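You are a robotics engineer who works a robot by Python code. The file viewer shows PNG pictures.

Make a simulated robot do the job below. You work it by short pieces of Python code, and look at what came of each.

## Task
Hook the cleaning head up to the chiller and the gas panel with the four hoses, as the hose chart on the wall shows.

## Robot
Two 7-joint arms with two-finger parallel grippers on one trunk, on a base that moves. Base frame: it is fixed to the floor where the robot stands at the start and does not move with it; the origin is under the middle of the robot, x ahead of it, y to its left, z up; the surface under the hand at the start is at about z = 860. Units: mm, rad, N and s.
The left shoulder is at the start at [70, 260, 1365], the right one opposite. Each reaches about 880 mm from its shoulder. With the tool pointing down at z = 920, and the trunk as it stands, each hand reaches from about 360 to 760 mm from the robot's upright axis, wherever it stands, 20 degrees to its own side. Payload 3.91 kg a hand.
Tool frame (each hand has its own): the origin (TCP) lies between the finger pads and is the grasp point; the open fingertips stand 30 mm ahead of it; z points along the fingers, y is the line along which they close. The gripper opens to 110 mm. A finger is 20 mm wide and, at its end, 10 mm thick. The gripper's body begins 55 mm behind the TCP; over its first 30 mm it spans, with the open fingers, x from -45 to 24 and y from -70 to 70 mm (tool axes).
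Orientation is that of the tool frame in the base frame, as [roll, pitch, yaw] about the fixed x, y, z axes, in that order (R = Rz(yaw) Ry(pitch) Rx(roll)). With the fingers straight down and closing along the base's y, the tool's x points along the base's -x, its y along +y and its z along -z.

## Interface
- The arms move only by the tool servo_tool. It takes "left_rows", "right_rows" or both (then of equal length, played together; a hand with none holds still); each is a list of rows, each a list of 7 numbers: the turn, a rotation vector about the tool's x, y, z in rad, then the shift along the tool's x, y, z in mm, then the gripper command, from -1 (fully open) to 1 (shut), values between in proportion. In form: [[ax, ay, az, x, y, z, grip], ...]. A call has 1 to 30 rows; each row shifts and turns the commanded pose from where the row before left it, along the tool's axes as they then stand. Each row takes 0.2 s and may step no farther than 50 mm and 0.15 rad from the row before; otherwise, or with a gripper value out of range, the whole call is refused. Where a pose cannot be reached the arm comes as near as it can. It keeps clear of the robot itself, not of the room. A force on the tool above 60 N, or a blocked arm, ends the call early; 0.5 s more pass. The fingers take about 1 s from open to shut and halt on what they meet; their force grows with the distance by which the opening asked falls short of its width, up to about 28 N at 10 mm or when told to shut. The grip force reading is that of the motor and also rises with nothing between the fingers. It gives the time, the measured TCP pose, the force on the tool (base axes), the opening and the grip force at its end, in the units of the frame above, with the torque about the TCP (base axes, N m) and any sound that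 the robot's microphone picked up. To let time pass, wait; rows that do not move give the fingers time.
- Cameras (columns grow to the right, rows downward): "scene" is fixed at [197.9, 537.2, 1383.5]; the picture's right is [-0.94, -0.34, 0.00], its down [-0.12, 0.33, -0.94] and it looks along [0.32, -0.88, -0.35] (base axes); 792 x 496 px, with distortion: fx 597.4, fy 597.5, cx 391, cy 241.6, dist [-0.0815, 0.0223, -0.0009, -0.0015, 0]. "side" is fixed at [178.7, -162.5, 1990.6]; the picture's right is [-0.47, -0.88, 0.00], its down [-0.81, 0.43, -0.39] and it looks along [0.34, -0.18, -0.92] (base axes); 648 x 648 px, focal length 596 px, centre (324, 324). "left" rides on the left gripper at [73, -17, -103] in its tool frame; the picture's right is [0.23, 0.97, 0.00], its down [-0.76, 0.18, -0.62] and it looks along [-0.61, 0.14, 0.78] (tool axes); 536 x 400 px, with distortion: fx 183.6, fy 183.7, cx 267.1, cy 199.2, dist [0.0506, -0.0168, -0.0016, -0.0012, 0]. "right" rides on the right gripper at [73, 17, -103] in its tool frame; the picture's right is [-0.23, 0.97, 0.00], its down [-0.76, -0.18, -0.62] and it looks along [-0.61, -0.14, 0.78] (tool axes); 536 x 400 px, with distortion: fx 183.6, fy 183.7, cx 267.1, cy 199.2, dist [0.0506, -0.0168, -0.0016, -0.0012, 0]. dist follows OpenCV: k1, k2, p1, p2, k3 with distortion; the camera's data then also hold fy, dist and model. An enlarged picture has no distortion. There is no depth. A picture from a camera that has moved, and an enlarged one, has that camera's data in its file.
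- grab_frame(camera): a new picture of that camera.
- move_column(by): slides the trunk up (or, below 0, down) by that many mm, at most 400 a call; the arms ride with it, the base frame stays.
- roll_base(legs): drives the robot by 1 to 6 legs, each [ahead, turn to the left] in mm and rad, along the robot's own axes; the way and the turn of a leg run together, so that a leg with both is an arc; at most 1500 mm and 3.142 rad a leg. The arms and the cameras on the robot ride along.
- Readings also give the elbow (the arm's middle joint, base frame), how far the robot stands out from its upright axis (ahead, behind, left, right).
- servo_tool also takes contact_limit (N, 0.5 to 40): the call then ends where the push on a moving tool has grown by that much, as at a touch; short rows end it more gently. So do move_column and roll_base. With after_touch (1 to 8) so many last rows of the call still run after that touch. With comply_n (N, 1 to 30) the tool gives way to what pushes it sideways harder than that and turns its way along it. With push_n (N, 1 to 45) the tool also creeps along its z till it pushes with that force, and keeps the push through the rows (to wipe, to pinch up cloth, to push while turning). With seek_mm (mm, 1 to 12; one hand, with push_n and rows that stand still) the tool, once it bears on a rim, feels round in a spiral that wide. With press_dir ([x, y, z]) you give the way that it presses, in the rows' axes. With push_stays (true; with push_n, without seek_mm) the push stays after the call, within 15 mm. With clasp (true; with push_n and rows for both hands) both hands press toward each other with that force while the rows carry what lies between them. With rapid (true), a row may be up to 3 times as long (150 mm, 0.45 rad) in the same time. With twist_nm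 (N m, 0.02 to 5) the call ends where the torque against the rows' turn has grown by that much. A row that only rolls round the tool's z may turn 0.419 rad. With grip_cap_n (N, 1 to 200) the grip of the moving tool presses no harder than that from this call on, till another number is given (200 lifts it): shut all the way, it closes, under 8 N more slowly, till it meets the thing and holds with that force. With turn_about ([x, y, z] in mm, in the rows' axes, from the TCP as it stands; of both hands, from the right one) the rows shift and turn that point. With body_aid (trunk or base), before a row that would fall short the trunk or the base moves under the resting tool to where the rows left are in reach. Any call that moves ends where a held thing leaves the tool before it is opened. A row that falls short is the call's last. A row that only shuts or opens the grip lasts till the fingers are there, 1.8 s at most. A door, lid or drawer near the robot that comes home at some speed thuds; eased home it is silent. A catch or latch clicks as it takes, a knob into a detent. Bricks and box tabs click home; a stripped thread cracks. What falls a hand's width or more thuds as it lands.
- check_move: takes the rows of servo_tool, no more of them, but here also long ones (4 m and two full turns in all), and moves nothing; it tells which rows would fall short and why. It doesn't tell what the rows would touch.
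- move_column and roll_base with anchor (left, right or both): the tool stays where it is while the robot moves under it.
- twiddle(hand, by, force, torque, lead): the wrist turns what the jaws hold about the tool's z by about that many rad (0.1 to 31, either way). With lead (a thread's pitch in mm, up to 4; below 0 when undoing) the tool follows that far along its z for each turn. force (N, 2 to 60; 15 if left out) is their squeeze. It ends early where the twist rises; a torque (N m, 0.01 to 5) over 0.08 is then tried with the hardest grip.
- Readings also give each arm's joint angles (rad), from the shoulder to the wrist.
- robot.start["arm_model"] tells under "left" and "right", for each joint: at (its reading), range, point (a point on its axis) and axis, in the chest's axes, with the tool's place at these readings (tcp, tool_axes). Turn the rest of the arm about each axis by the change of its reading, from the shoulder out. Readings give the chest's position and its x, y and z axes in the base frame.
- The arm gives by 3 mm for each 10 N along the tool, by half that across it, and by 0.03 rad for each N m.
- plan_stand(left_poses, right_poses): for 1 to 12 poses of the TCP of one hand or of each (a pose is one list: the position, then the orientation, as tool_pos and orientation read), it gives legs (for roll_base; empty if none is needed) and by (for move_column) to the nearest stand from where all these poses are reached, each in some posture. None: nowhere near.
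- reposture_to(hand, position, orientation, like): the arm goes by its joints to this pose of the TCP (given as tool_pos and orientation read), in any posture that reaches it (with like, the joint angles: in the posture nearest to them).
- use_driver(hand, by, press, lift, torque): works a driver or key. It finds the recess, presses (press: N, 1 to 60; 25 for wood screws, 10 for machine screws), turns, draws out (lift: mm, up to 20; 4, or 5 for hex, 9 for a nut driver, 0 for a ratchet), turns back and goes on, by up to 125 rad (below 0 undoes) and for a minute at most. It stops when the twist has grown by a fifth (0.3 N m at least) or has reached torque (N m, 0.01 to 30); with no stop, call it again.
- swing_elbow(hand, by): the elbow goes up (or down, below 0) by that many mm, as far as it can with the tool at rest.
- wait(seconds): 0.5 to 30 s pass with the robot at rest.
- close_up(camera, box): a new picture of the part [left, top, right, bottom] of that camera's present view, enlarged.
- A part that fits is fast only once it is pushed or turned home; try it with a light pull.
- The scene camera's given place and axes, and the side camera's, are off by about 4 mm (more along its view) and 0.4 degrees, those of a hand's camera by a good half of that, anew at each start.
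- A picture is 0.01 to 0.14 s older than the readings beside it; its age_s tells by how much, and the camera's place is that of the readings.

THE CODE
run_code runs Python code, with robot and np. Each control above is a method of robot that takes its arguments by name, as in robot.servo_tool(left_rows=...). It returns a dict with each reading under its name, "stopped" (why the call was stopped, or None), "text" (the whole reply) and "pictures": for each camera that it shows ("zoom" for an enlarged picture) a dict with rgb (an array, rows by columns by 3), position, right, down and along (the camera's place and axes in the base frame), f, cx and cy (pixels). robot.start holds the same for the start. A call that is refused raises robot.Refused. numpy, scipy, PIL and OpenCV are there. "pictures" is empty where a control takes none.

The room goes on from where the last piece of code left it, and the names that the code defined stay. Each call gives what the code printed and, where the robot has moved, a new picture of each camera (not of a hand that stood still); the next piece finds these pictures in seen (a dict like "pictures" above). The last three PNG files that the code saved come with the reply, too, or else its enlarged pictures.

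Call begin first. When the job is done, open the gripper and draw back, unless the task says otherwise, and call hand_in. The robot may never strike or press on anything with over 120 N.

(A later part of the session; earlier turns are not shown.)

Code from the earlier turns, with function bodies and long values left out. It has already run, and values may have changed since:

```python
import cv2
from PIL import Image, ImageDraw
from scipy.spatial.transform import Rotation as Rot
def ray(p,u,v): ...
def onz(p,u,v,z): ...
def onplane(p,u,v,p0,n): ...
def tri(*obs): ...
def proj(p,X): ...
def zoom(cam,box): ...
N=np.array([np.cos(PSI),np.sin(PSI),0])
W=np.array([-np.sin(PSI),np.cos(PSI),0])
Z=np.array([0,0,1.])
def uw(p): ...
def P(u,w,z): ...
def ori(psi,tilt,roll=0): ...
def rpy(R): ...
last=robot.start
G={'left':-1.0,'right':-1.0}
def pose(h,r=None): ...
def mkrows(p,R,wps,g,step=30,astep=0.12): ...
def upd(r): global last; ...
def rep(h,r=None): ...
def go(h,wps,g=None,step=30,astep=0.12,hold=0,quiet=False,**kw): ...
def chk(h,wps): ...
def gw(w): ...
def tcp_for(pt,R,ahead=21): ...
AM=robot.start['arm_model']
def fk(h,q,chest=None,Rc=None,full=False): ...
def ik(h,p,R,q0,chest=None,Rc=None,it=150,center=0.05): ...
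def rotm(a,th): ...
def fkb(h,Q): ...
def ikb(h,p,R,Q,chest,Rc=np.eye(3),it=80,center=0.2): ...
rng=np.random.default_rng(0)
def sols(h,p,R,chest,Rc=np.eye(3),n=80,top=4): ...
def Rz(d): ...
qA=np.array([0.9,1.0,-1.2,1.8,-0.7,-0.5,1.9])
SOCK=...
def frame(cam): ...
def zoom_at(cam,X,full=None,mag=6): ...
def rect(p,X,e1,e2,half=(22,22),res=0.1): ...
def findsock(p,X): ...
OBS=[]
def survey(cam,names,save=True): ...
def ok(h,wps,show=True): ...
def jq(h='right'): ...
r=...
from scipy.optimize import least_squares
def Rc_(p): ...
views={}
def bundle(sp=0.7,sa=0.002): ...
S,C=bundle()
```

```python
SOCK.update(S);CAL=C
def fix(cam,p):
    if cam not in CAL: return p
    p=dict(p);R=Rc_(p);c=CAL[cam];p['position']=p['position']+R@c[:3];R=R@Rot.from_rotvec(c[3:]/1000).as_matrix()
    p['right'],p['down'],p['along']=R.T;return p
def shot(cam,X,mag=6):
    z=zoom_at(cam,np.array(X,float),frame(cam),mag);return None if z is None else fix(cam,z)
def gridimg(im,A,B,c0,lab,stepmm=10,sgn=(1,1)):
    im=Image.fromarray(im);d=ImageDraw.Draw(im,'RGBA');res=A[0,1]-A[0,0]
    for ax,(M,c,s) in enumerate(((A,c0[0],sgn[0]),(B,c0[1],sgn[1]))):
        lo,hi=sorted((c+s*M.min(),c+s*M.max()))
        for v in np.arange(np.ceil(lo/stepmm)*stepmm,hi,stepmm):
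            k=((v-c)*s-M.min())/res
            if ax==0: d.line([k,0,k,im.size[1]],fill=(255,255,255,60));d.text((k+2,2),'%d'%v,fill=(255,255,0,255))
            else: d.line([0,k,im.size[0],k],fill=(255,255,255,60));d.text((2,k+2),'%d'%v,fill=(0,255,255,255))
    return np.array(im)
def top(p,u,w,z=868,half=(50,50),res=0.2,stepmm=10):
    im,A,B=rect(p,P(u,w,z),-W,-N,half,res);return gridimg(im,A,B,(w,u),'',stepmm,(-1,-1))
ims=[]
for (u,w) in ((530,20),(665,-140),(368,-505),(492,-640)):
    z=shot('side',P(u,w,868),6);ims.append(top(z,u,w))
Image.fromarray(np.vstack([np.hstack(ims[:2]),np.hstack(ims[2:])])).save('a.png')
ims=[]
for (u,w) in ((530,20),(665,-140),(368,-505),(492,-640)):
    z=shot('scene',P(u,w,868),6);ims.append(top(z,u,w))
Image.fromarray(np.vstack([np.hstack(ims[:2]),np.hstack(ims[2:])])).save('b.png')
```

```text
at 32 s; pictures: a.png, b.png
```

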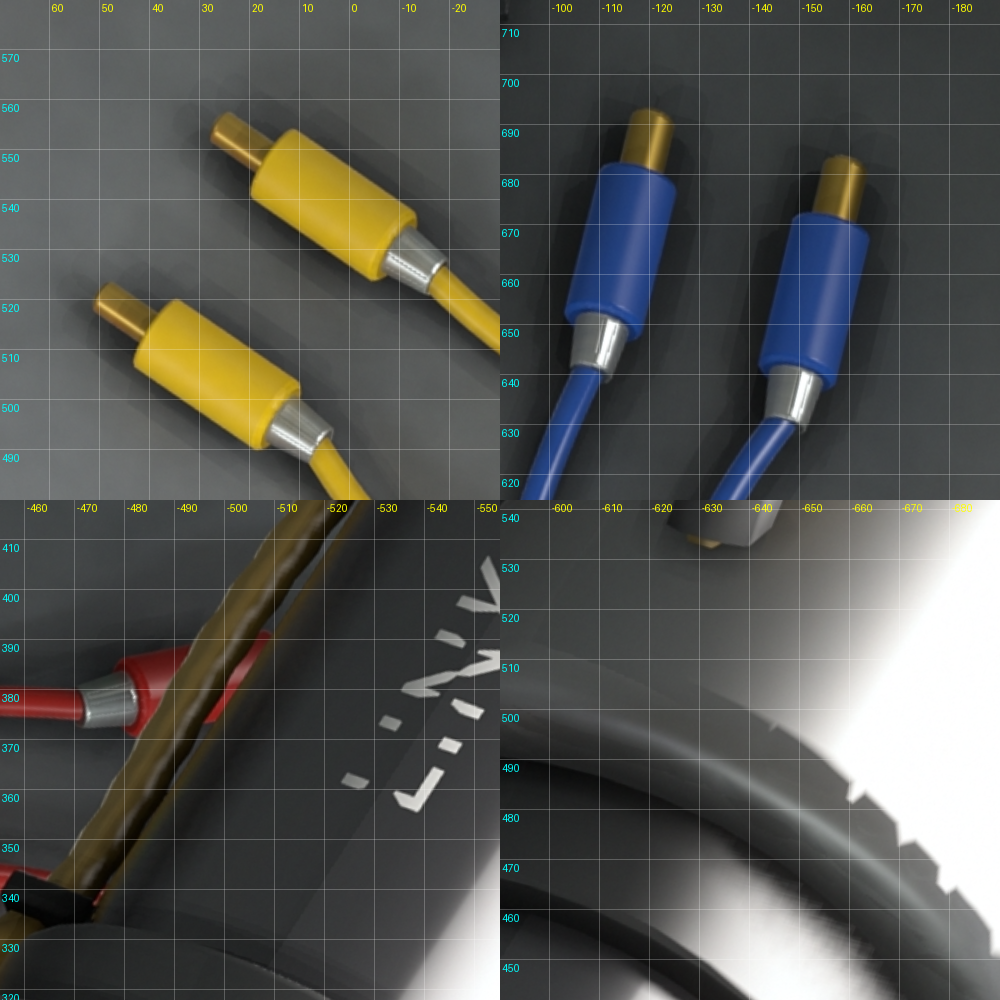

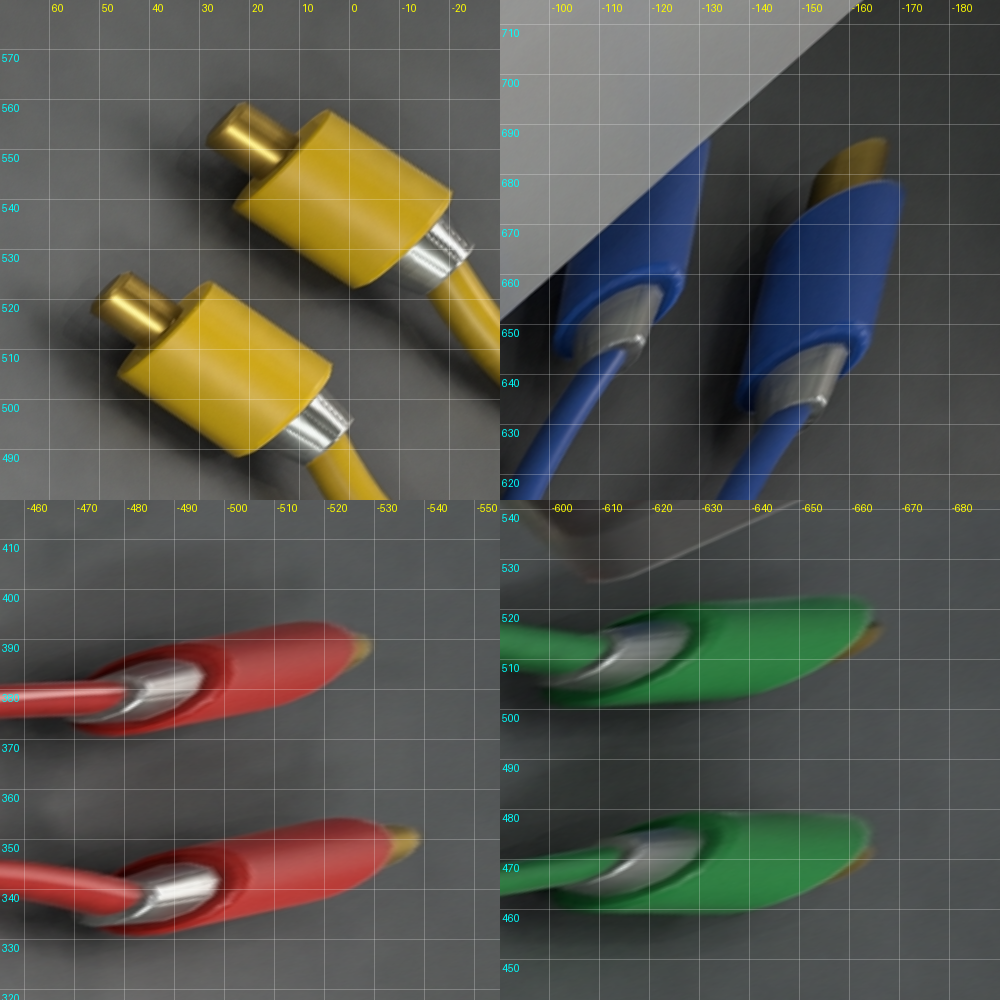

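```python
HD=-12.9
def manifold(h,p,R,chest,bh,n=150,zmin=1000):
    rg=np.array(AM[h]['range']);Q,err,mg,pts=ikb(h,p,R,qA+rng.normal(0,0.6,(n,7)),np.array(chest,float),Rz(bh),it=35,center=0.03)
    k=(err<2)&(pts[:,3,2]>zmin)&(Q[:,2]<0.2)
    return Q[k],mg[k],pts[k,3]
def table(pt,hd,tl,bhs,dzs=(0,),xy=(0,0)):
    R=ori(hd,tl)
    for dz in dzs:
        for bh in bhs:
            Q,mg,el=manifold('right',tcp_for(pt,R,28),R,[*xy,1364+dz],bh,n=60)
            if len(Q): i=np.argmax(mg);print('  dz',dz,'bh',bh,Q[i],'mg %.2f'%mg[i],'elbow z %.0f (%.0f..%.0f)'%(el[i,2],el[:,2].min(),el[:,2].max()))
print('red pick');table(P(382,-492,868),-94,30,(-80,-65,-50),(0,-50))
print('red up');table(P(382,-492,980),-94,30,(-80,-65,-50),(0,-50))
print('ret');table(P(610,90,916),HD,30,(-20,-10,0,10),(0,-50))
print('ret up');table(P(520,90,980),HD,30,(-20,-10,0,10),(0,-50))
```

```text
red pick
  dz 0 bh -65 [ 0.76 -0.12 -1.    0.99 -0.35 -1.45  1.77] mg 0.28 elbow z 1104 (1088..1217)
  dz 0 bh -50 [ 0.66  0.12 -0.7   1.24 -1.04 -1.6   2.37] mg 0.41 elbow z 1079 (1058..1307)
  dz -50 bh -65 [ 0.74 -0.12 -0.91  1.16 -0.29 -1.61  1.63] mg 0.29 elbow z 1051 (1044..1173)
  dz -50 bh -50 [ 0.59  0.17 -0.82  1.5   0.03 -1.77  1.43] mg 0.24 elbow z 1013 (1013..1046)
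red up
  dz 0 bh -65 [ 0.76 -0.12 -0.9   1.31 -0.02 -1.77  1.35] mg 0.24 elbow z 1106 (1106..1154)
  dz 0 bh -50 [ 0.62  0.14 -0.72  1.62 -0.06 -1.93  1.42] mg 0.08 elbow z 1071 (1060..1079)
  dz -50 bh -65 [ 0.77 -0.17 -0.73  1.37 -0.31 -1.89  1.49] mg 0.12 elbow z 1066 (1066..1116)
ret
  dz 0 bh -20 [ 0.81 -0.32 -1.04  0.93 -0.41 -1.27  1.36] mg 0.08 elbow z 1132 (1107..1218)
  dz 0 bh -10 [ 0.85 -0.12 -1.01  1.1  -0.87 -1.31  1.9 ] mg 0.28 elbow z 1130 (1076..1280)
  dz 0 bh 0 [ 0.6   0.04 -0.79  1.43 -0.32 -1.54  1.3 ] mg 0.44 elbow z 1064 (1058..1248)
  dz 0 bh 10 [ 0.48  0.19 -0.7   1.63 -0.09 -1.63  1.14] mg 0.38 elbow z 1043 (1042..1063)
  dz -50 bh -20 [ 0.88 -0.33 -0.96  0.99 -0.76 -1.35  1.64] mg 0.07 elbow z 1106 (1063..1208)
  dz -50 bh -10 [ 0.68 -0.16 -0.86  1.34 -0.05 -1.57  0.97] mg 0.24 elbow z 1038 (1038..1242)
  dz -50 bh 0 [ 0.61  0.02 -0.79  1.54  0.02 -1.68  0.96] mg 0.33 elbow z 1016 (1015..1313)
  dz -50 bh 10 [ 0.54  0.2  -0.75  1.73  0.2  -1.76  0.9 ] mg 0.24 elbow z 1004 (1002..1057)
ret up
  dz 0 bh -20 [ 0.63 -0.25 -1.17  1.48  0.27 -1.7   0.81] mg 0.15 elbow z 1081 (1078..1112)
  dz 0 bh -10 [ 0.59 -0.1  -1.01  1.65 -0.05 -1.79  1.1 ] mg 0.22 elbow z 1062 (1056..1131)
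  dz 0 bh 0 [ 0.47 -0.01 -0.75  1.81 -0.39 -1.89  1.32] mg 0.12 elbow z 1038 (1033..1125)
  dz 0 bh 10 [ 0.5   0.24 -0.91  1.98  0.1  -1.95  1.17] mg 0.05 elbow z 1046 (1046..1065)
  dz -50 bh -20 [ 0.7  -0.27 -1.15  1.55  0.31 -1.82  0.76] mg 0.13 elbow z 1048 (1037..1083)
  dz -50 bh -10 [ 0.6  -0.15 -0.91  1.73 -0.12 -1.92  1.08] mg 0.09 elbow z 1020 (1015..1078)
at 32 s; pictures: none, as the robot has not moved
```

```python
xy=(-120*N)[:2]
print('red pick');table(P(382,-492,868),-94,30,(-65,-50,-35),(0,-60),xy)
print('red up');table(P(382,-492,980),-94,30,(-65,-50,-35),(0,-60),xy)
print('ret');table(P(610,90,916),HD,30,(-10,0,10,20),(0,-60),xy)
print('ret up');table(P(520,90,980),HD,30,(-10,0,10,20),(0,-60),xy)
r=upd(robot.swing_elbow(hand='right',by=-200));rep('right');jq()
print(ok('right',[(P(540,-50,990),ori(HD,30)),(P(560,90,960),ori(HD,30)),(P(590,90,940),ori(HD,30))]))
```

```text
red pick
  dz 0 bh -50 [ 0.92 -0.14 -0.9   0.59 -0.3  -1.29  1.8 ] mg 0.26 elbow z 1153 (1135..1221)
  dz 0 bh -35 [ 0.79  0.21 -0.69  0.99 -0.93 -1.47  2.39] mg 0.54 elbow z 1117 (1075..1182)
  dz -60 bh -50 [ 0.92 -0.09 -0.79  0.82 -0.5  -1.49  1.9 ] mg 0.31 elbow z 1094 (1071..1199)
  dz -60 bh -35 [ 0.76  0.14 -0.93  1.11  1.18 -1.73  0.54] mg 0.28 elbow z 1044 (1025..1283)
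red up
  dz 0 bh -50 [ 0.88 -0.09 -0.75  1.03 -0.08 -1.67  1.46] mg 0.32 elbow z 1142 (1140..1337)
  dz 0 bh -35 [ 0.7   0.22 -0.62  1.42  0.08 -1.86  1.37] mg 0.14 elbow z 1096 (1091..1387)
  dz -60 bh -50 [ 1.06 -0.17 -0.42  0.82 -1.23 -1.77  2.36] mg 0.23 elbow z 1147 (1096..1331)
  dz -60 bh -35 [ 1.78  0.15 -2.32  1.35 -1.23 -0.06 -2.49] mg 0.23 elbow z 1362 (1362..1362)
ret
  dz 0 bh -10 [ 1.05 -0.37 -0.78  0.28 -0.18 -0.92  1.03] mg 0.03 elbow z 1211 (1211..1220)
  dz 0 bh 0 [ 1.03 -0.   -1.01  0.76 -0.74 -1.02  1.77] mg 0.40 elbow z 1182 (1114..1295)
  dz 0 bh 10 [ 0.85  0.22 -0.73  1.09 -0.84 -1.24  1.79] mg 0.63 elbow z 1134 (1081..1267)
  dz 0 bh 20 [ 0.63  0.35 -0.39  1.34 -0.9  -1.41  1.72] mg 0.57 elbow z 1090 (1051..1281)
  dz -60 bh -10 [ 1.11 -0.27 -0.87  0.55 -0.58 -1.07  1.43] mg 0.13 elbow z 1162 (1115..1218)
  dz -60 bh 0 [ 1.14  0.02 -1.02  0.83 -1.04 -1.03  2.05] mg 0.42 elbow z 1160 (1060..1258)
  dz -60 bh 10 [ 0.81  0.15 -0.43  1.21 -0.97 -1.48  1.68] mg 0.50 elbow z 1065 (1028..1273)
  dz -60 bh 20 [ 0.55  0.26 -0.38  1.54  0.26 -1.64  0.6 ] mg 0.37 elbow z 1005 (1005..1248)
ret up
  dz 0 bh -10 [ 1.04 -0.17 -0.98  0.99 -1.21 -1.23  2.18] mg 0.24 elbow z 1192 (1103..1318)
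  dz 0 bh 0 [ 0.67 -0.01 -0.81  1.45  0.32 -1.65  0.67] mg 0.35 elbow z 1080 (1080..1293)
  dz 0 bh 10 [ 0.55  0.14 -0.57  1.66 -0.07 -1.74  0.98] mg 0.26 elbow z 1056 (1054..1357)
  dz 0 bh 20 [ 0.44  0.31 -0.49  1.84  0.12 -1.81  0.9 ] mg 0.19 elbow z 1045 (1029..1129)
  dz -60 bh -10 [ 0.78 -0.22 -0.76  1.33  0.04 -1.68  0.79] mg 0.19 elbow z 1059 (1059..1297)
  dz -60 bh 0 [ 0.74 -0.01 -0.78  1.54  0.3  -1.8   0.66] mg 0.20 elbow z 1039 (1031..1079)
  dz -60 bh 10 [ 1.85  0.12 -2.31  1.68 -1.03 -0.28 -2.78] mg 0.23 elbow z 1388 (1003..1388)
right t 34.1 pos [ 459.3 -313.3 1001.2] uw [ 518.71 -200.14 1001.2 ] hd 0.2 tilt 34.9 F(uwz) [ 0.34 -0.13 -0.1 ] w 110.3 gf 0.0 stop: None {}
  q [0.707, 0.913, -0.935, 2.257, -1.456, -0.988, 2.557] elbow [ 364.49 -472.76 1184.5 ] chest [-0.1, -0.3, 1364.8]
right hand would fall short: row 2, 3, 4, 5, 6, 7 (row 2: joint 5, 7 at its end (1 is at the shoulder); short by 27.0 mm and 0.052 rad; another posture of the arm reaches the last pose; with body_aid the robot looks for a place from which the rows are in reach)
False
at 34 s; pictures: scene, side
```

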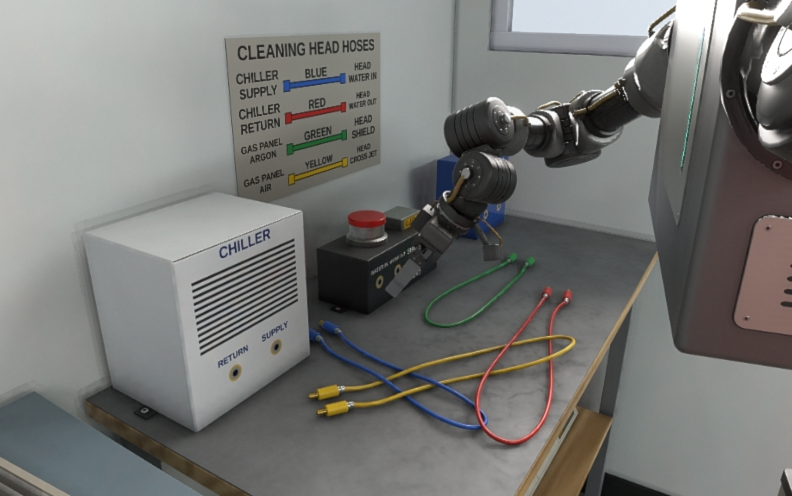

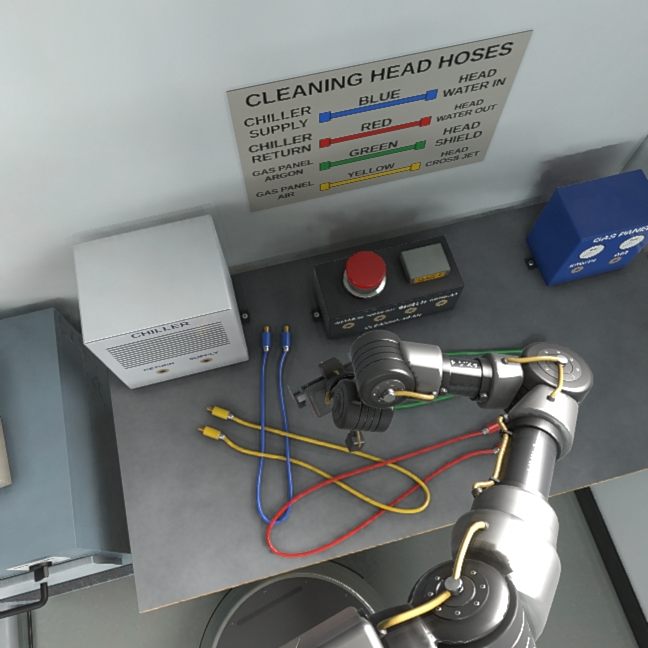

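```python
r=go('right',[(P(540,-200,1040),ori(5,30))]);jq()
r=upd(robot.roll_base(legs=[[-120,0]]));print(r['text'])
def chest(): return np.array(last['chest position']),np.array(last['chest axes']).T
def bhead(): c=np.array(last['chest axes']);return np.degrees(np.arctan2(c[0,1],c[0,0]))
def showman(p,R,zmin=950):
    Q,mg,el=manifold('right',p,R,chest()[0],bhead(),n=150,zmin=zmin)
    o=np.argsort(el[:,2]);lastz=-1
    for i in o:
        if el[i,2]>lastz+15: print('  ',Q[i],'%.2f'%mg[i],uw(el[i]).round());lastz=el[i,2]
showman(P(520,-150,1010),ori(-10,20))
```

```text
right t 35.3 pos [ 480.2 -318.3 1039.7] uw [ 540.2  -200.24 1039.7 ] hd 4.7 tilt 30.0 F(uwz) [ 1.    0.13 -0.6 ] w 110.3 gf 0.1 stop: None {}
  q [0.991, 0.953, -1.105, 2.229, -1.475, -0.735, 2.573] elbow [ 400.95 -475.4  1243.8 ] chest [0.0, -0.2, 1364.5]
t: 36.6
left_tool_pos: [80.5, 699.1, 1289.3]
left_orientation: [-3.139, 0.002, -2.176]
left_force: [0.8, 0.2, -0.3]
left_torque: [-0.03, 0.06, -0.02]
left_width: 109.9
left_grip_force: 0.1
left_joint angles: [0.408, 2.306, -0.757, 1.751, -1.21, 0.611, 2.407]
left_elbow: [-126.1, 551.0, 1592.4]
right_tool_pos: [362.5, -315.7, 1037.9]
right_orientation: [-3.138, 0.521, -3.057]
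right_force: [0.0, 0.1, -1.0]
right_torque: [0.01, 0.01, -0.02]
right_width: 110.3
right_grip_force: 0.1
right_joint angles: [0.991, 0.953, -1.103, 2.229, -1.473, -0.735, 2.573]
right_elbow: [157.9, -554.2, 1240.3]
trunk travel left (down, up): [-874.0, 66.0]
robot x, y, heading: [-120.8, 0.9, -0.0]
stands out: [512.0, 284.0, 751.0, 628.0]
chest position: [-116.7, -0.0, 1362.9]
chest axes: [[1.0, 0.0014, -0.0035], [-0.0014, 1.0, 0.0], [0.0035, 0.0, 1.0]]
   [ 0.46 -0.08  0.19  1.75 -0.55 -1.88  0.51] 0.13 [ 197. -195. 1037.]
   [ 0.57  0.29 -0.6   1.7   1.03 -1.94 -0.29] 0.07 [ 249. -301. 1067.]
   [ 0.63  0.33 -0.73  1.67  1.25 -1.98 -0.39] 0.03 [ 265. -311. 1082.]
   [ 1.25  0.61 -1.37  1.63 -1.44 -0.58  2.68] 0.03 [ 362. -380. 1265.]
   [ 1.31  0.62 -1.48  1.64 -1.38 -0.54  2.7 ] 0.09 [ 366. -380. 1280.]
   [ 1.37  0.62 -1.59  1.66 -1.31 -0.5   2.73] 0.16 [ 370. -379. 1298.]
   [ 1.43  0.61 -1.7   1.67 -1.24 -0.46  2.76] 0.22 [ 373. -377. 1314.]
   [ 1.54  0.59 -1.89  1.69 -1.13 -0.4   2.81] 0.19 [ 378. -369. 1343.]
   [ 1.6   0.57 -2.01  1.7  -1.05 -0.36  2.85] 0.16 [ 381. -362. 1361.]
   [ 1.68  0.53 -2.15  1.71 -0.95 -0.32  2.89] 0.11 [ 383. -350. 1383.]
   [ 1.78  0.46 -2.35  1.73 -0.81 -0.26  2.97] 0.04 [ 385. -328. 1413.]
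at 37 s; pictures: scene, right, left, side
```

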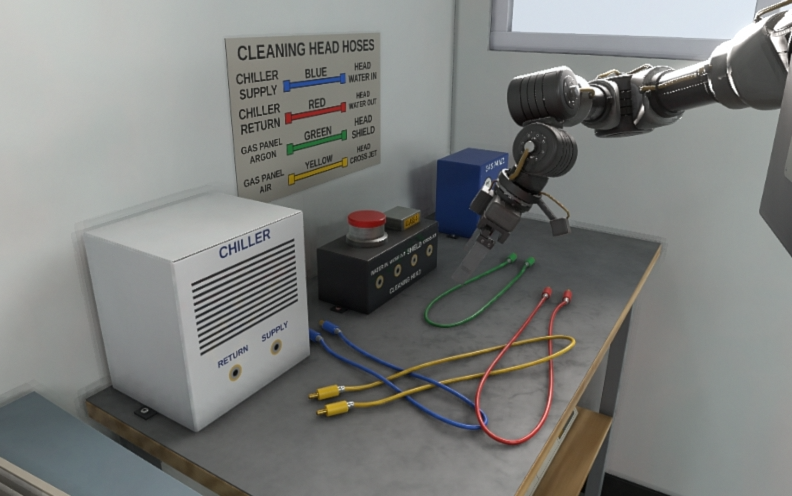

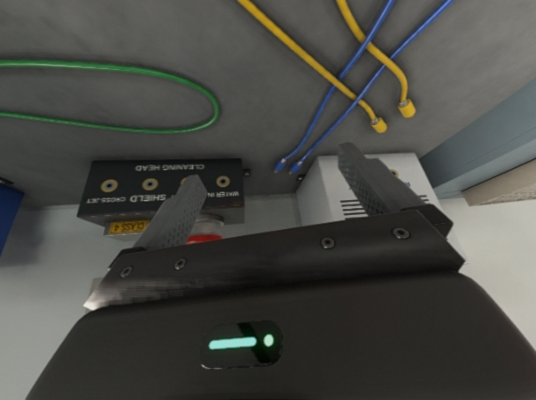

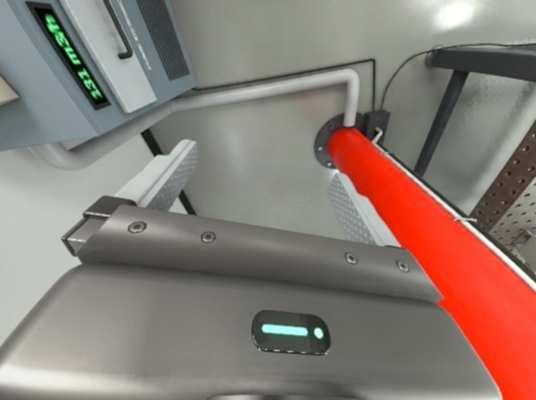

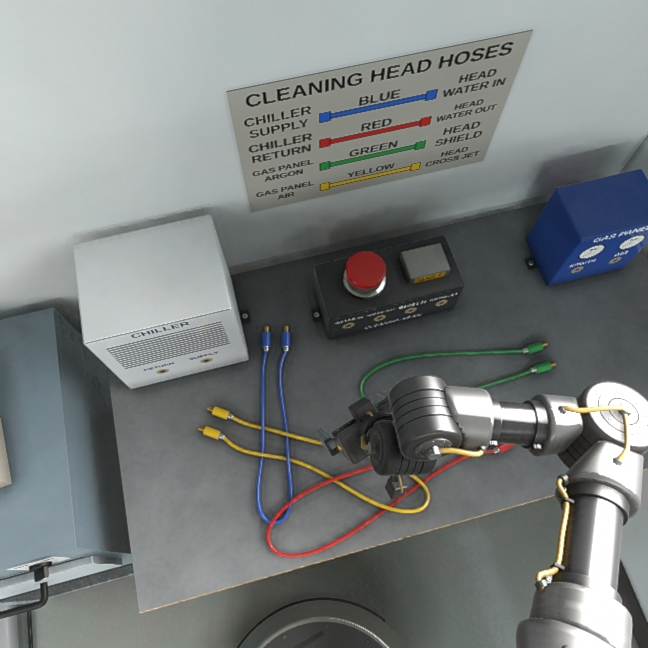

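```python
def turn(deg,**kw):
    r=upd(robot.roll_base(legs=[[0,float(np.radians(deg-bhead()))]],**kw));r2=upd(robot.wait(seconds=1.0))
    print('turn',r['stopped'],r2['robot x, y, heading'],'%.1f'%bhead());return r
turn(-38);rep('right');rep('left')
showman(P(380,-470,1030),ori(-85,40))
```

```text
turn None [-121.8, 1.3, -0.674] -38.7
right t 40.1 pos [  54.2 -548.3 1040.4] uw [ 177.97 -521.44 1040.4 ] hd -34.1 tilt 30.1 F(uwz) [-0.76 -0.28  0.7 ] w 110.3 gf 0.1 stop: None {}
left t 40.1 pos [ 468.3  422.4 1289.3] uw [ 359.47  518.18 1289.3 ] hd 16.5 tilt 0.1 F(uwz) [ 0.05 -0.19 -0.6 ] w 109.9 gf 0.1 stop: None {}
   [ 0.73  0.09 -0.53  1.44 -0.82 -1.91  1.99] 0.10 [  70. -426. 1099.]
   [ 0.8   0.23 -0.95  1.5   0.15 -1.87  1.38] 0.14 [  60. -469. 1115.]
   [ 0.9   0.24 -1.22  1.45  0.73 -1.9   1.02] 0.11 [  76. -478. 1138.]
   [ 0.96  0.23 -1.37  1.39  1.05 -1.94  0.81] 0.07 [  91. -477. 1154.]
   [ 1.74 -0.1  -2.48  1.37 -1.16 -0.19 -2.4 ] 0.09 [ 194. -403. 1402.]
at 40 s; pictures: scene, right, left, side
```

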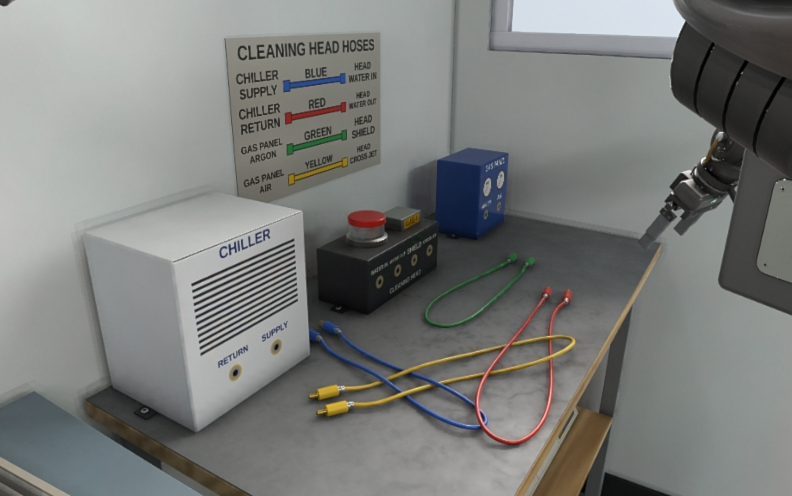

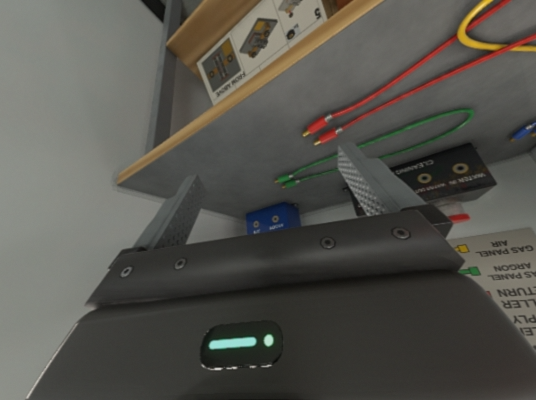

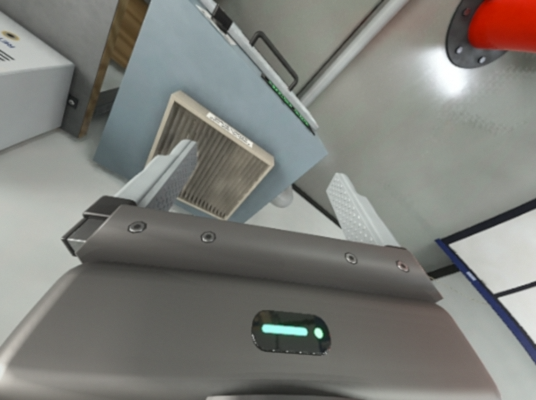

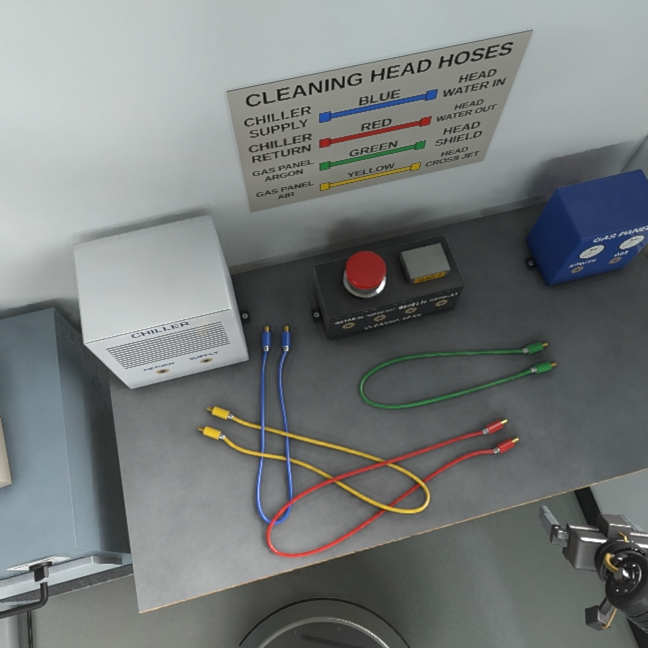

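```python
ims=[top(shot('side',P(u,w,868),6),u,w) for (u,w) in ((368,-505),(492,-640))]
Image.fromarray(np.hstack(ims)).save('a.png')
def overview(name='ov.png',z=864):
    p=fix('side',zoom('side',[60,140,648,648]));im,A,B=rect(p,P(500,-380,z),-W,-N,(640,330),1.0)
    Image.fromarray(gridimg(im,A,B,(-380,500),'',100,(-1,-1))).save(name)
overview()
r=upd(robot.reposture_to(hand='right',position=P(380,-470,1030).tolist(),orientation=rpy(ori(-85,40)),like=[0.8,0.23,-0.95,1.5,0.15,-1.87,1.38]));rep('right');jq()
```

```text
right t 42.8 pos [ 263.5 -543.6 1029.4] uw [ 380.67 -469.07 1029.4 ] hd -84.9 tilt 40.0 F(uwz) [ 0.38 -0.32  0.5 ] w 110.3 gf 0.1 stop: None {}
  q [0.796, 0.225, -0.942, 1.501, 0.119, -1.866, 1.403] elbow [  61.59 -466.67 1116.6 ] chest [-121.7, -0.3, 1363.7]
at 43 s; pictures: scene, right, side, a.png, ov.png
```

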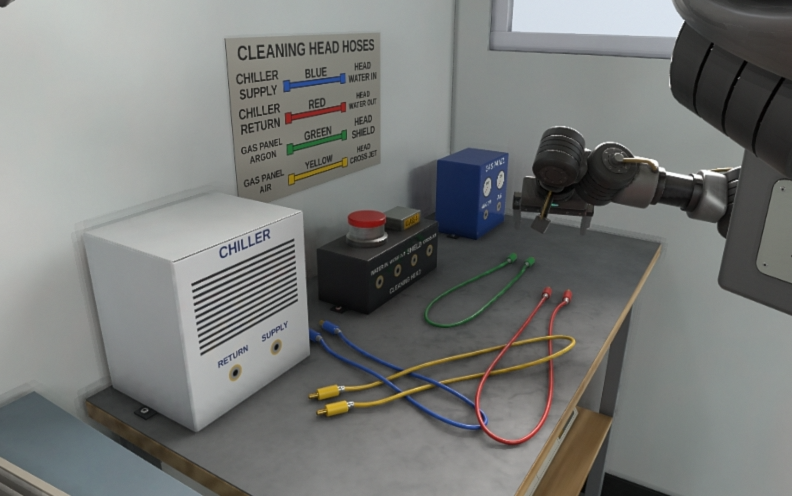

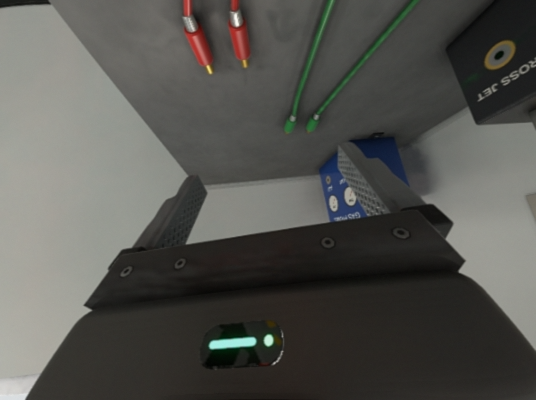

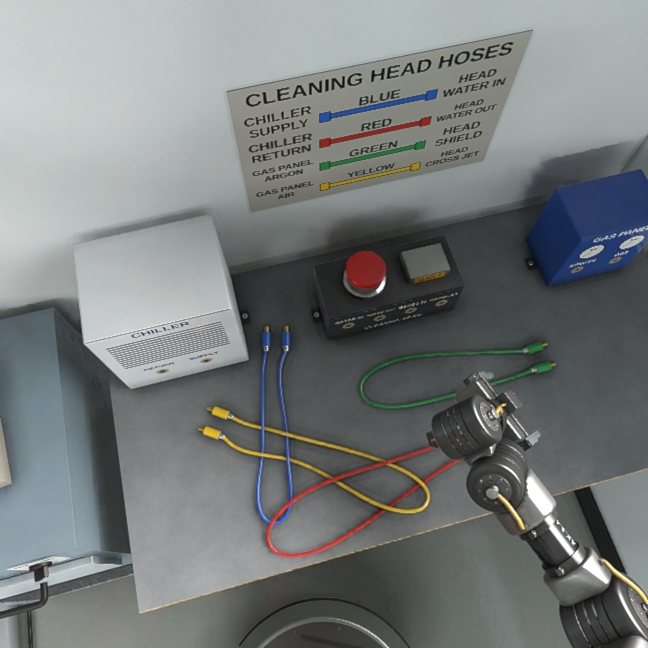

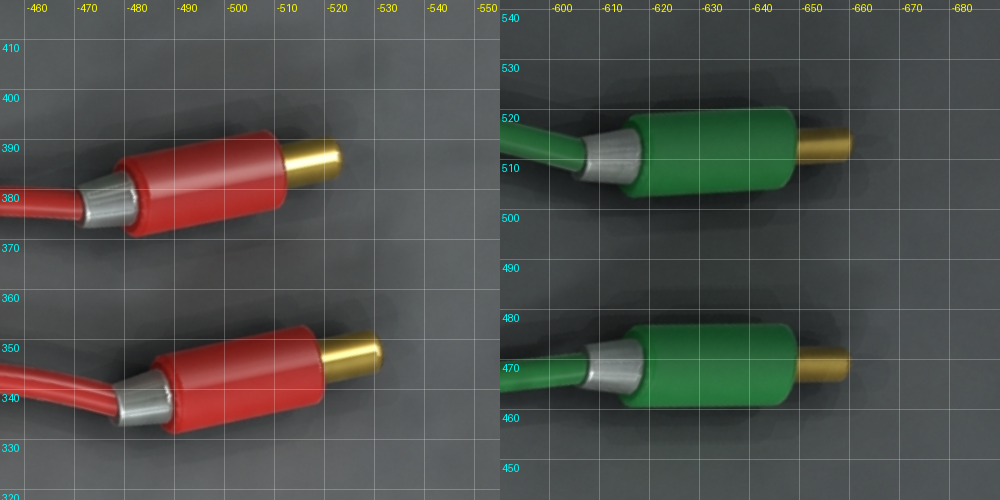

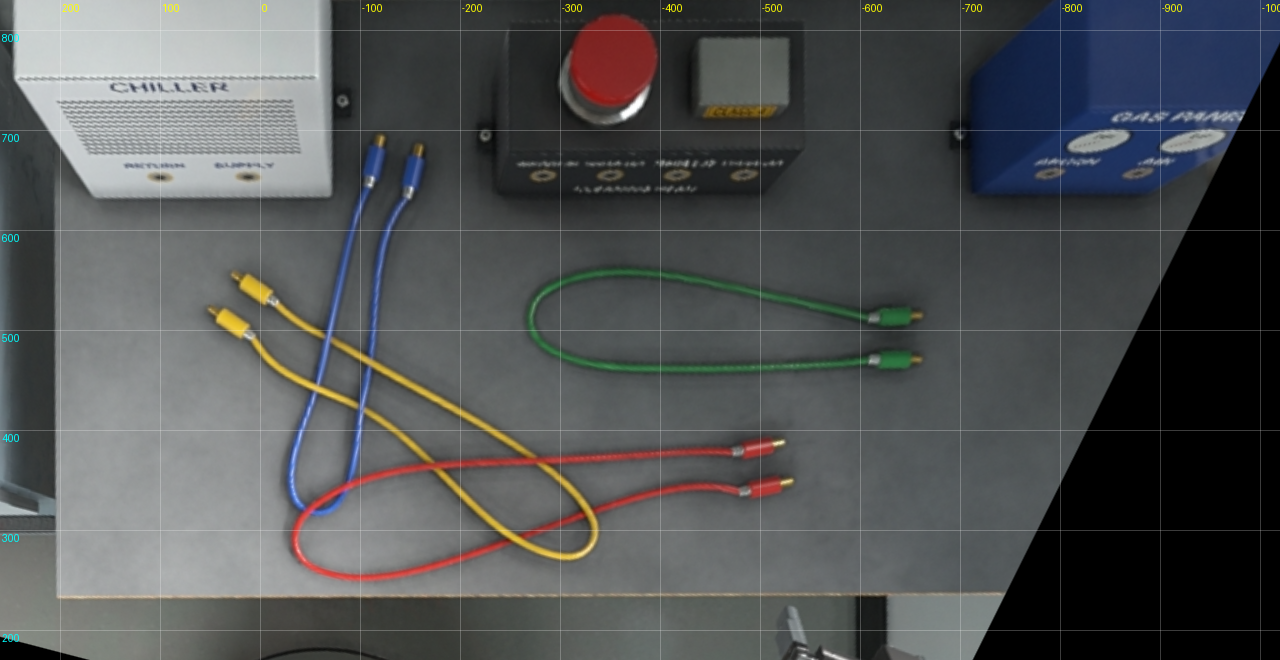

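```python
def hvec(hd): return np.array([np.cos(np.radians(hd)),np.sin(np.radians(hd)),0])
def cmask(rgb,col):
    h=cv2.cvtColor(cv2.GaussianBlur(rgb,(0,0),0.8),cv2.COLOR_RGB2HSV).astype(int);H,S_,V=h[...,0],h[...,1],h[...,2]
    m={'red':((H<8)|(H>170))&(S_>90),'green':(H>50)&(H<85)&(S_>90),'blue':(H>100)&(H<125)&(S_>100),'yellow':(H>18)&(H<32)&(S_>120)}[col]
    return (m&(V>25)).astype(np.uint8)
def ringpts(c,a,s,r,n=36):
    e1=np.cross(a,Z);e1/=np.linalg.norm(e1);e2=np.cross(a,e1);t=np.linspace(0,2*np.pi,n,endpoint=False)
    return c+a*s+r*(np.cos(t)[:,None]*e1+np.sin(t)[:,None]*e2)
def bodypts(c,a): return np.vstack([ringpts(c,a,s,r) for s,r in ((-15,7.2),(-14.2,8),(14.2,8),(15,7.2))])
def drawplug(p,c,a,rn=4.4,im=None):
    im=p['rgb'].copy() if im is None else im
    for pts,cl in ((bodypts(c,a),(255,255,255)),(np.vstack([ringpts(c,a,15,rn),ringpts(c,a,26,rn),ringpts(c,a,27,rn-1)]),(0,255,255))):
        hl=cv2.convexHull(proj(p,pts).astype(np.float32));cv2.polylines(im,[np.round(hl*8).astype(np.int32)],True,cl,1,cv2.LINE_AA,3)
    return im
def fitplug(ps,c0,hd0,col,freez=False):
    th=np.linspace(0,2*np.pi,48,endpoint=False);D=np.stack([np.cos(th),np.sin(th)]);sup=[]
    for p in ps:
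        m=cmask(p['rgb'],col);sc_=p['f']/np.linalg.norm(c0-p['position'])
        k=int(sc_*(9 if col=='yellow' else 2))|1
        m=cv2.morphologyEx(m,cv2.MORPH_CLOSE,np.ones((3,3),np.uint8))
        m=cv2.morphologyEx(m,cv2.MORPH_OPEN,cv2.getStructuringElement(cv2.MORPH_ELLIPSE,(k,k)))
        n,lab,st,ce=cv2.connectedComponentsWithStats(m);uv=proj(p,c0)
        cand=[i for i in range(1,n) if st[i,4]>120*sc_**2]
        i=min(cand,key=lambda i:np.linalg.norm(ce[i]-uv));ys,xs=np.nonzero(lab==i)
        sup.append(((np.c_[xs,ys]@D).max(0)+0.5,sc_))
    def mk(x): 
        a=hvec(x[2]);
        if freez: a=a*np.cos(np.radians(x[4]))+Z*np.sin(np.radians(x[4]))
        return np.array([x[0],x[1],x[3] if freez else c0[2]]),a
    def res(x):
        c,a=mk(x);return np.concatenate([((proj(p,bodypts(c,a))@D).max(0)-s)/k for p,(s,k) in zip(ps,sup)])
    s=least_squares(res,[c0[0],c0[1],hd0]+([c0[2],0] if freez else []),loss='soft_l1',f_scale=0.5,diff_step=1e-4)
    c,a=mk(s.x);print('fit',uw(c),'hd %.1f'%s.x[2],s.x[4:],'rms %.2f'%np.sqrt(np.mean(s.fun**2)))
    return c,s.x[2],[drawplug(p,c,a,4.4 if col in('red','blue') else 3.4) for p in ps]
def save(ims,name='a.png',h=400):
    Image.fromarray(np.hstack([cv2.resize(i,(int(i.shape[1]*h/i.shape[0]),h),interpolation=cv2.INTER_AREA) for i in ims])).save(name)
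TILT=30
def grasp_pose(c,hd,dz=0,back=0):
    return c-(14.3+back)*hvec(hd)+Z*(24+dz),ori(hd,TILT)
c=P(381.2,-495.7,868);hd=-92.8
wp=[grasp_pose(c,hd,70,20),grasp_pose(c,hd,35,10)]
if ok('right',wp+[grasp_pose(c,hd)]):
    go('right',wp,g=gw(34),hold=3);jq()
    zr=shot('right',c,3);c1,hd1,ims=fitplug([zr],c,hd,'red');save(ims)
```

```text
right t 44.6 pos [ 258.  -545.4  929.6] uw [ 375.73 -472.08  929.6 ] hd -93.0 tilt 30.1 F(uwz) [-0.75  0.13 -0.5 ] w 33.5 gf 0.0 stop: None {}
  q [0.681, 0.124, -0.801, 1.23, 0.188, -1.682, 1.391] elbow [  52.49 -422.17 1082.3 ] chest [-121.7, -0.3, 1363.7]
fit [ 379.24 -493.66  868.  ] hd -91.6 [] rms 0.69
at 45 s; pictures: scene, right, side, a.png
```

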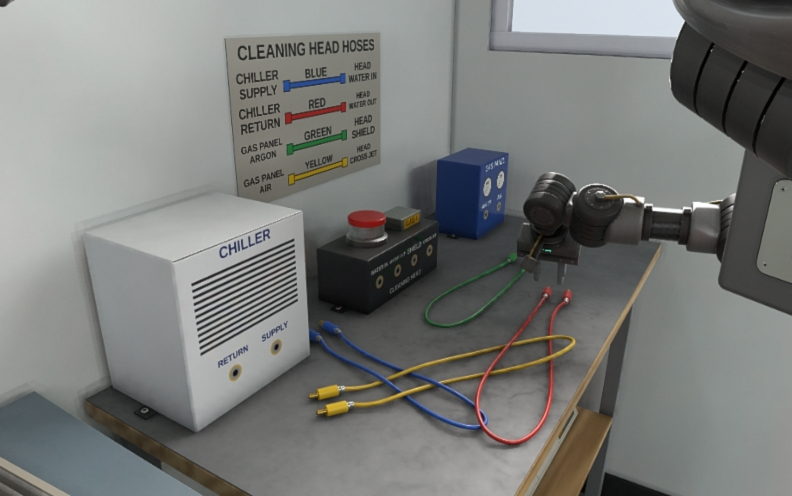

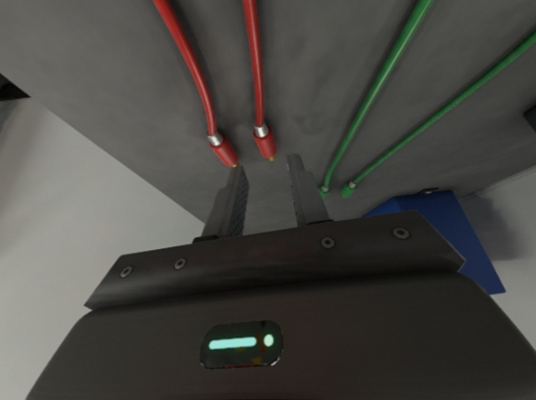

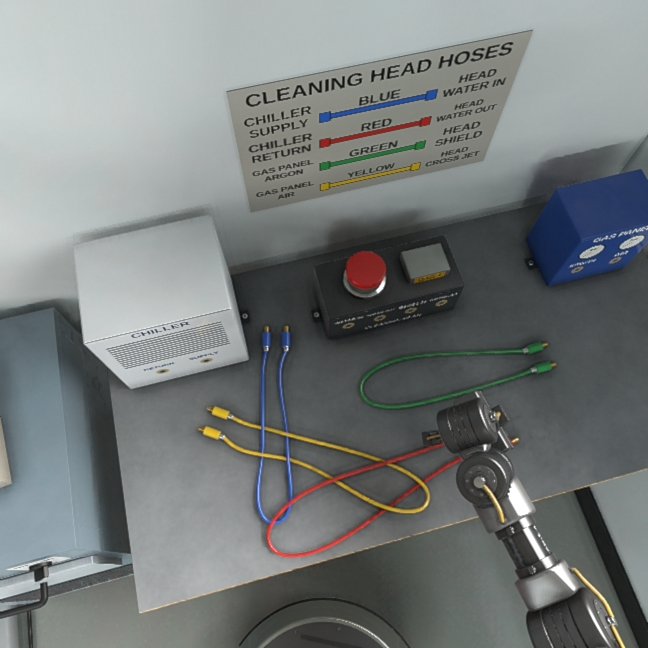

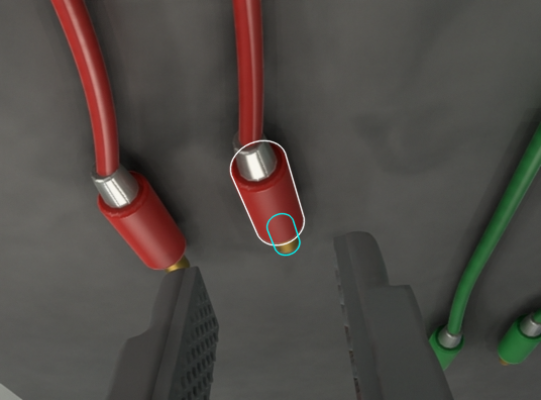

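```python
c=P(380,-494.7,868);hd=-92.5
go('right',[grasp_pose(c,hd,20)],g=gw(28),hold=2)
r=go('right',[grasp_pose(c,hd,-5)],step=1.5,contact_limit=3);print(r['text'])
save([shot('right',c,3)['rgb'],shot('scene',c,6)['rgb']])
```

```text
right t 45.8 pos [ 257.6 -554.4  908. ] uw [ 377.39 -480.93  908.  ] hd -92.6 tilt 29.6 F(uwz) [-0.74 -0.79  0.5 ] w 27.9 gf 0.1 stop: None {}
right t 49.5 pos [ 258.1 -553.8  890.9] uw [ 377.74 -480.23  890.9 ] hd -92.6 tilt 29.9 F(uwz) [-0.16 -0.65 -1.2 ] w 27.9 gf 0.0 stop: stopped in row 15 (right hand): the force on the tool changed by as much as was asked; the commanded pose now lies on the row's line, as far along as the tool got {}
t: 49.5
left_tool_pos: [468.5, 422.7, 1289.1]
left_orientation: [-3.139, 0.002, -2.854]
left_force: [-0.7, 0.7, 0.2]
left_torque: [-0.05, 0.0, 0.01]
left_width: 109.9
left_grip_force: 0.0
left_joint angles: [0.408, 2.304, -0.757, 1.749, -1.21, 0.611, 2.405]
left_elbow: [220.0, 435.2, 1592.8]
right_tool_pos: [258.1, -553.8, 890.9]
right_orientation: [3.135, 0.521, 1.523]
right_force: [-0.3, -0.6, -1.2]
right_torque: [0.05, -0.03, 0.01]
right_width: 27.9
right_grip_force: 0.0
right_joint angles: [0.663, 0.105, -0.792, 1.11, 0.19, -1.553, 1.388]
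right_elbow: [-44.8, -416.7, 1081.7]
right joints allow a turn about the tool's z of: [2.793, -6.283]
trunk travel left (down, up): [-874.0, 66.0]
robot x, y, heading: [-121.8, 1.3, -0.674]
stands out: [684.0, 284.0, 751.0, 359.0]
chest position: [-121.7, -0.0, 1363.7]
chest axes: [[0.7807, -0.6249, 0.0], [0.6249, 0.7807, -0.0003], [0.0002, 0.0002, 1.0]]
stopped in row 15 (right hand): the force on the tool changed by as much as was asked; the commanded pose now lies on the row's line, as far along as the tool got
at 50 s; pictures: scene, right, side, a.png
```

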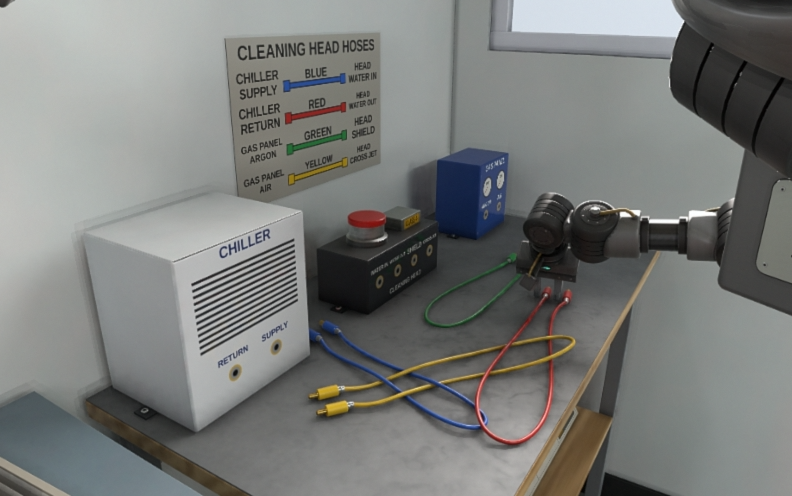

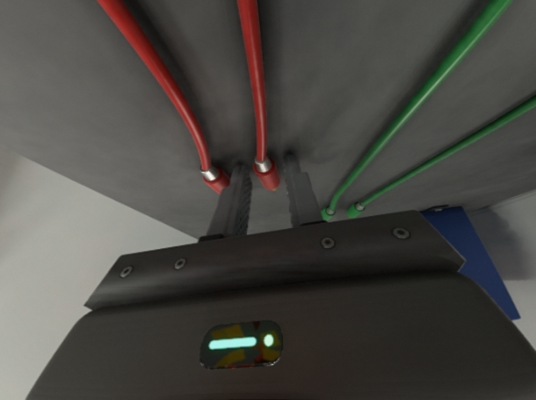

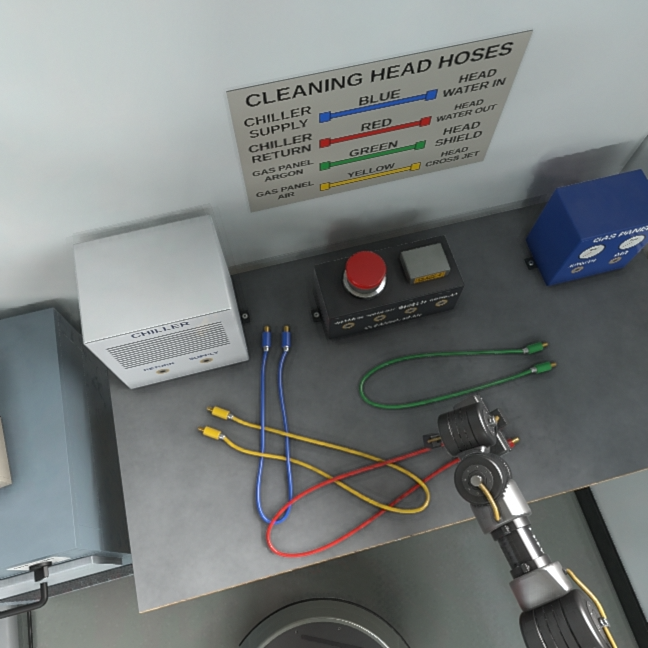

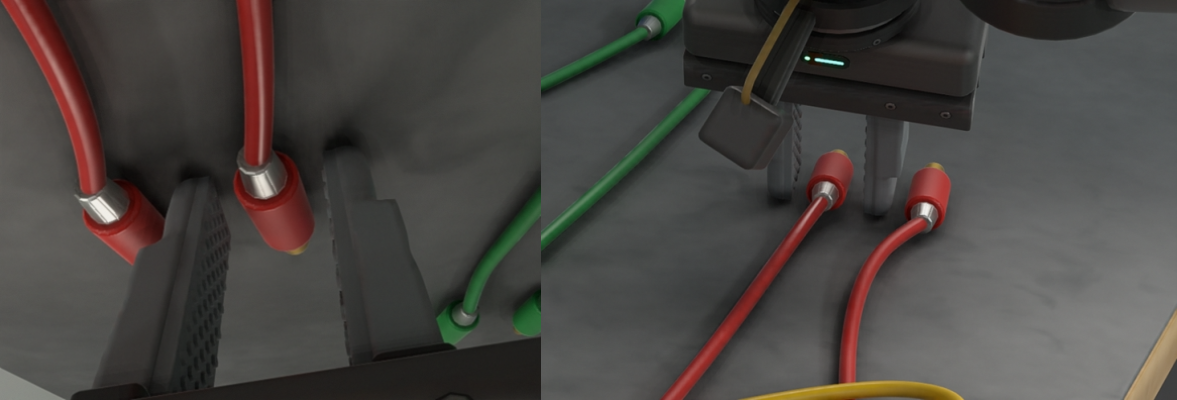

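```python
def rel(h,d=(0,0,0),g=None,rot=None,n=1,hold=0,quiet=False,**kw):
    # shift of the commanded pose by a base-frame vector
    if g is not None: G[h]=g
    p,R=pose(h);d=R.T@np.array(d,float)/n
    rv=[0,0,0] if rot is None else (R.T@np.array(rot,float)/n).tolist()
    r=upd(robot.servo_tool(**{h+'_rows':[[*rv,*d.tolist(),G[h]]]*n+[[0,0,0,0,0,0,G[h]]]*hold},**kw))
    if not quiet: rep(h)
    return r
def grip(h,g,hold=3): return rel(h,g=g,hold=hold)
rel('right',Z*0.7);grip('right',1.0)
pg,Rg=pose('right');cg=Rg.T@(c-pg);print(cg)
ims=[shot('right',c,4)['rgb']]
rel('right',Z*60-hvec(hd)*10,n=4,hold=2)
p,R=pose('right');ims+=[shot('right',p+R@cg,4)['rgb'],shot('scene',p+R@cg,6)['rgb']];save(ims)
```

```text
right t 50.0 pos [ 258.4 -553.7  892.7] uw [ 378.01 -480.06  892.7 ] hd -92.6 tilt 29.9 F(uwz) [-0.06  0.7   0.2 ] w 27.9 gf 0.0 stop: None {}
right t 51.4 pos [ 258.3 -555.   892.4] uw [ 378.21 -481.35  892.4 ] hd -92.6 tilt 29.9 F(uwz) [ 0.08  0.53 -0.1 ] w 14.8 gf 27.6 stop: None {}
[ 0.48 -0.85 27.85]
right t 52.7 pos [ 258.5 -543.5  952.8] uw [ 375.78 -470.11  952.8 ] hd -92.6 tilt 29.9 F(uwz) [-0.22  0.05 -0.3 ] w 14.8 gf 27.4 stop: None {}
at 53 s; pictures: scene, right, side, a.png
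```

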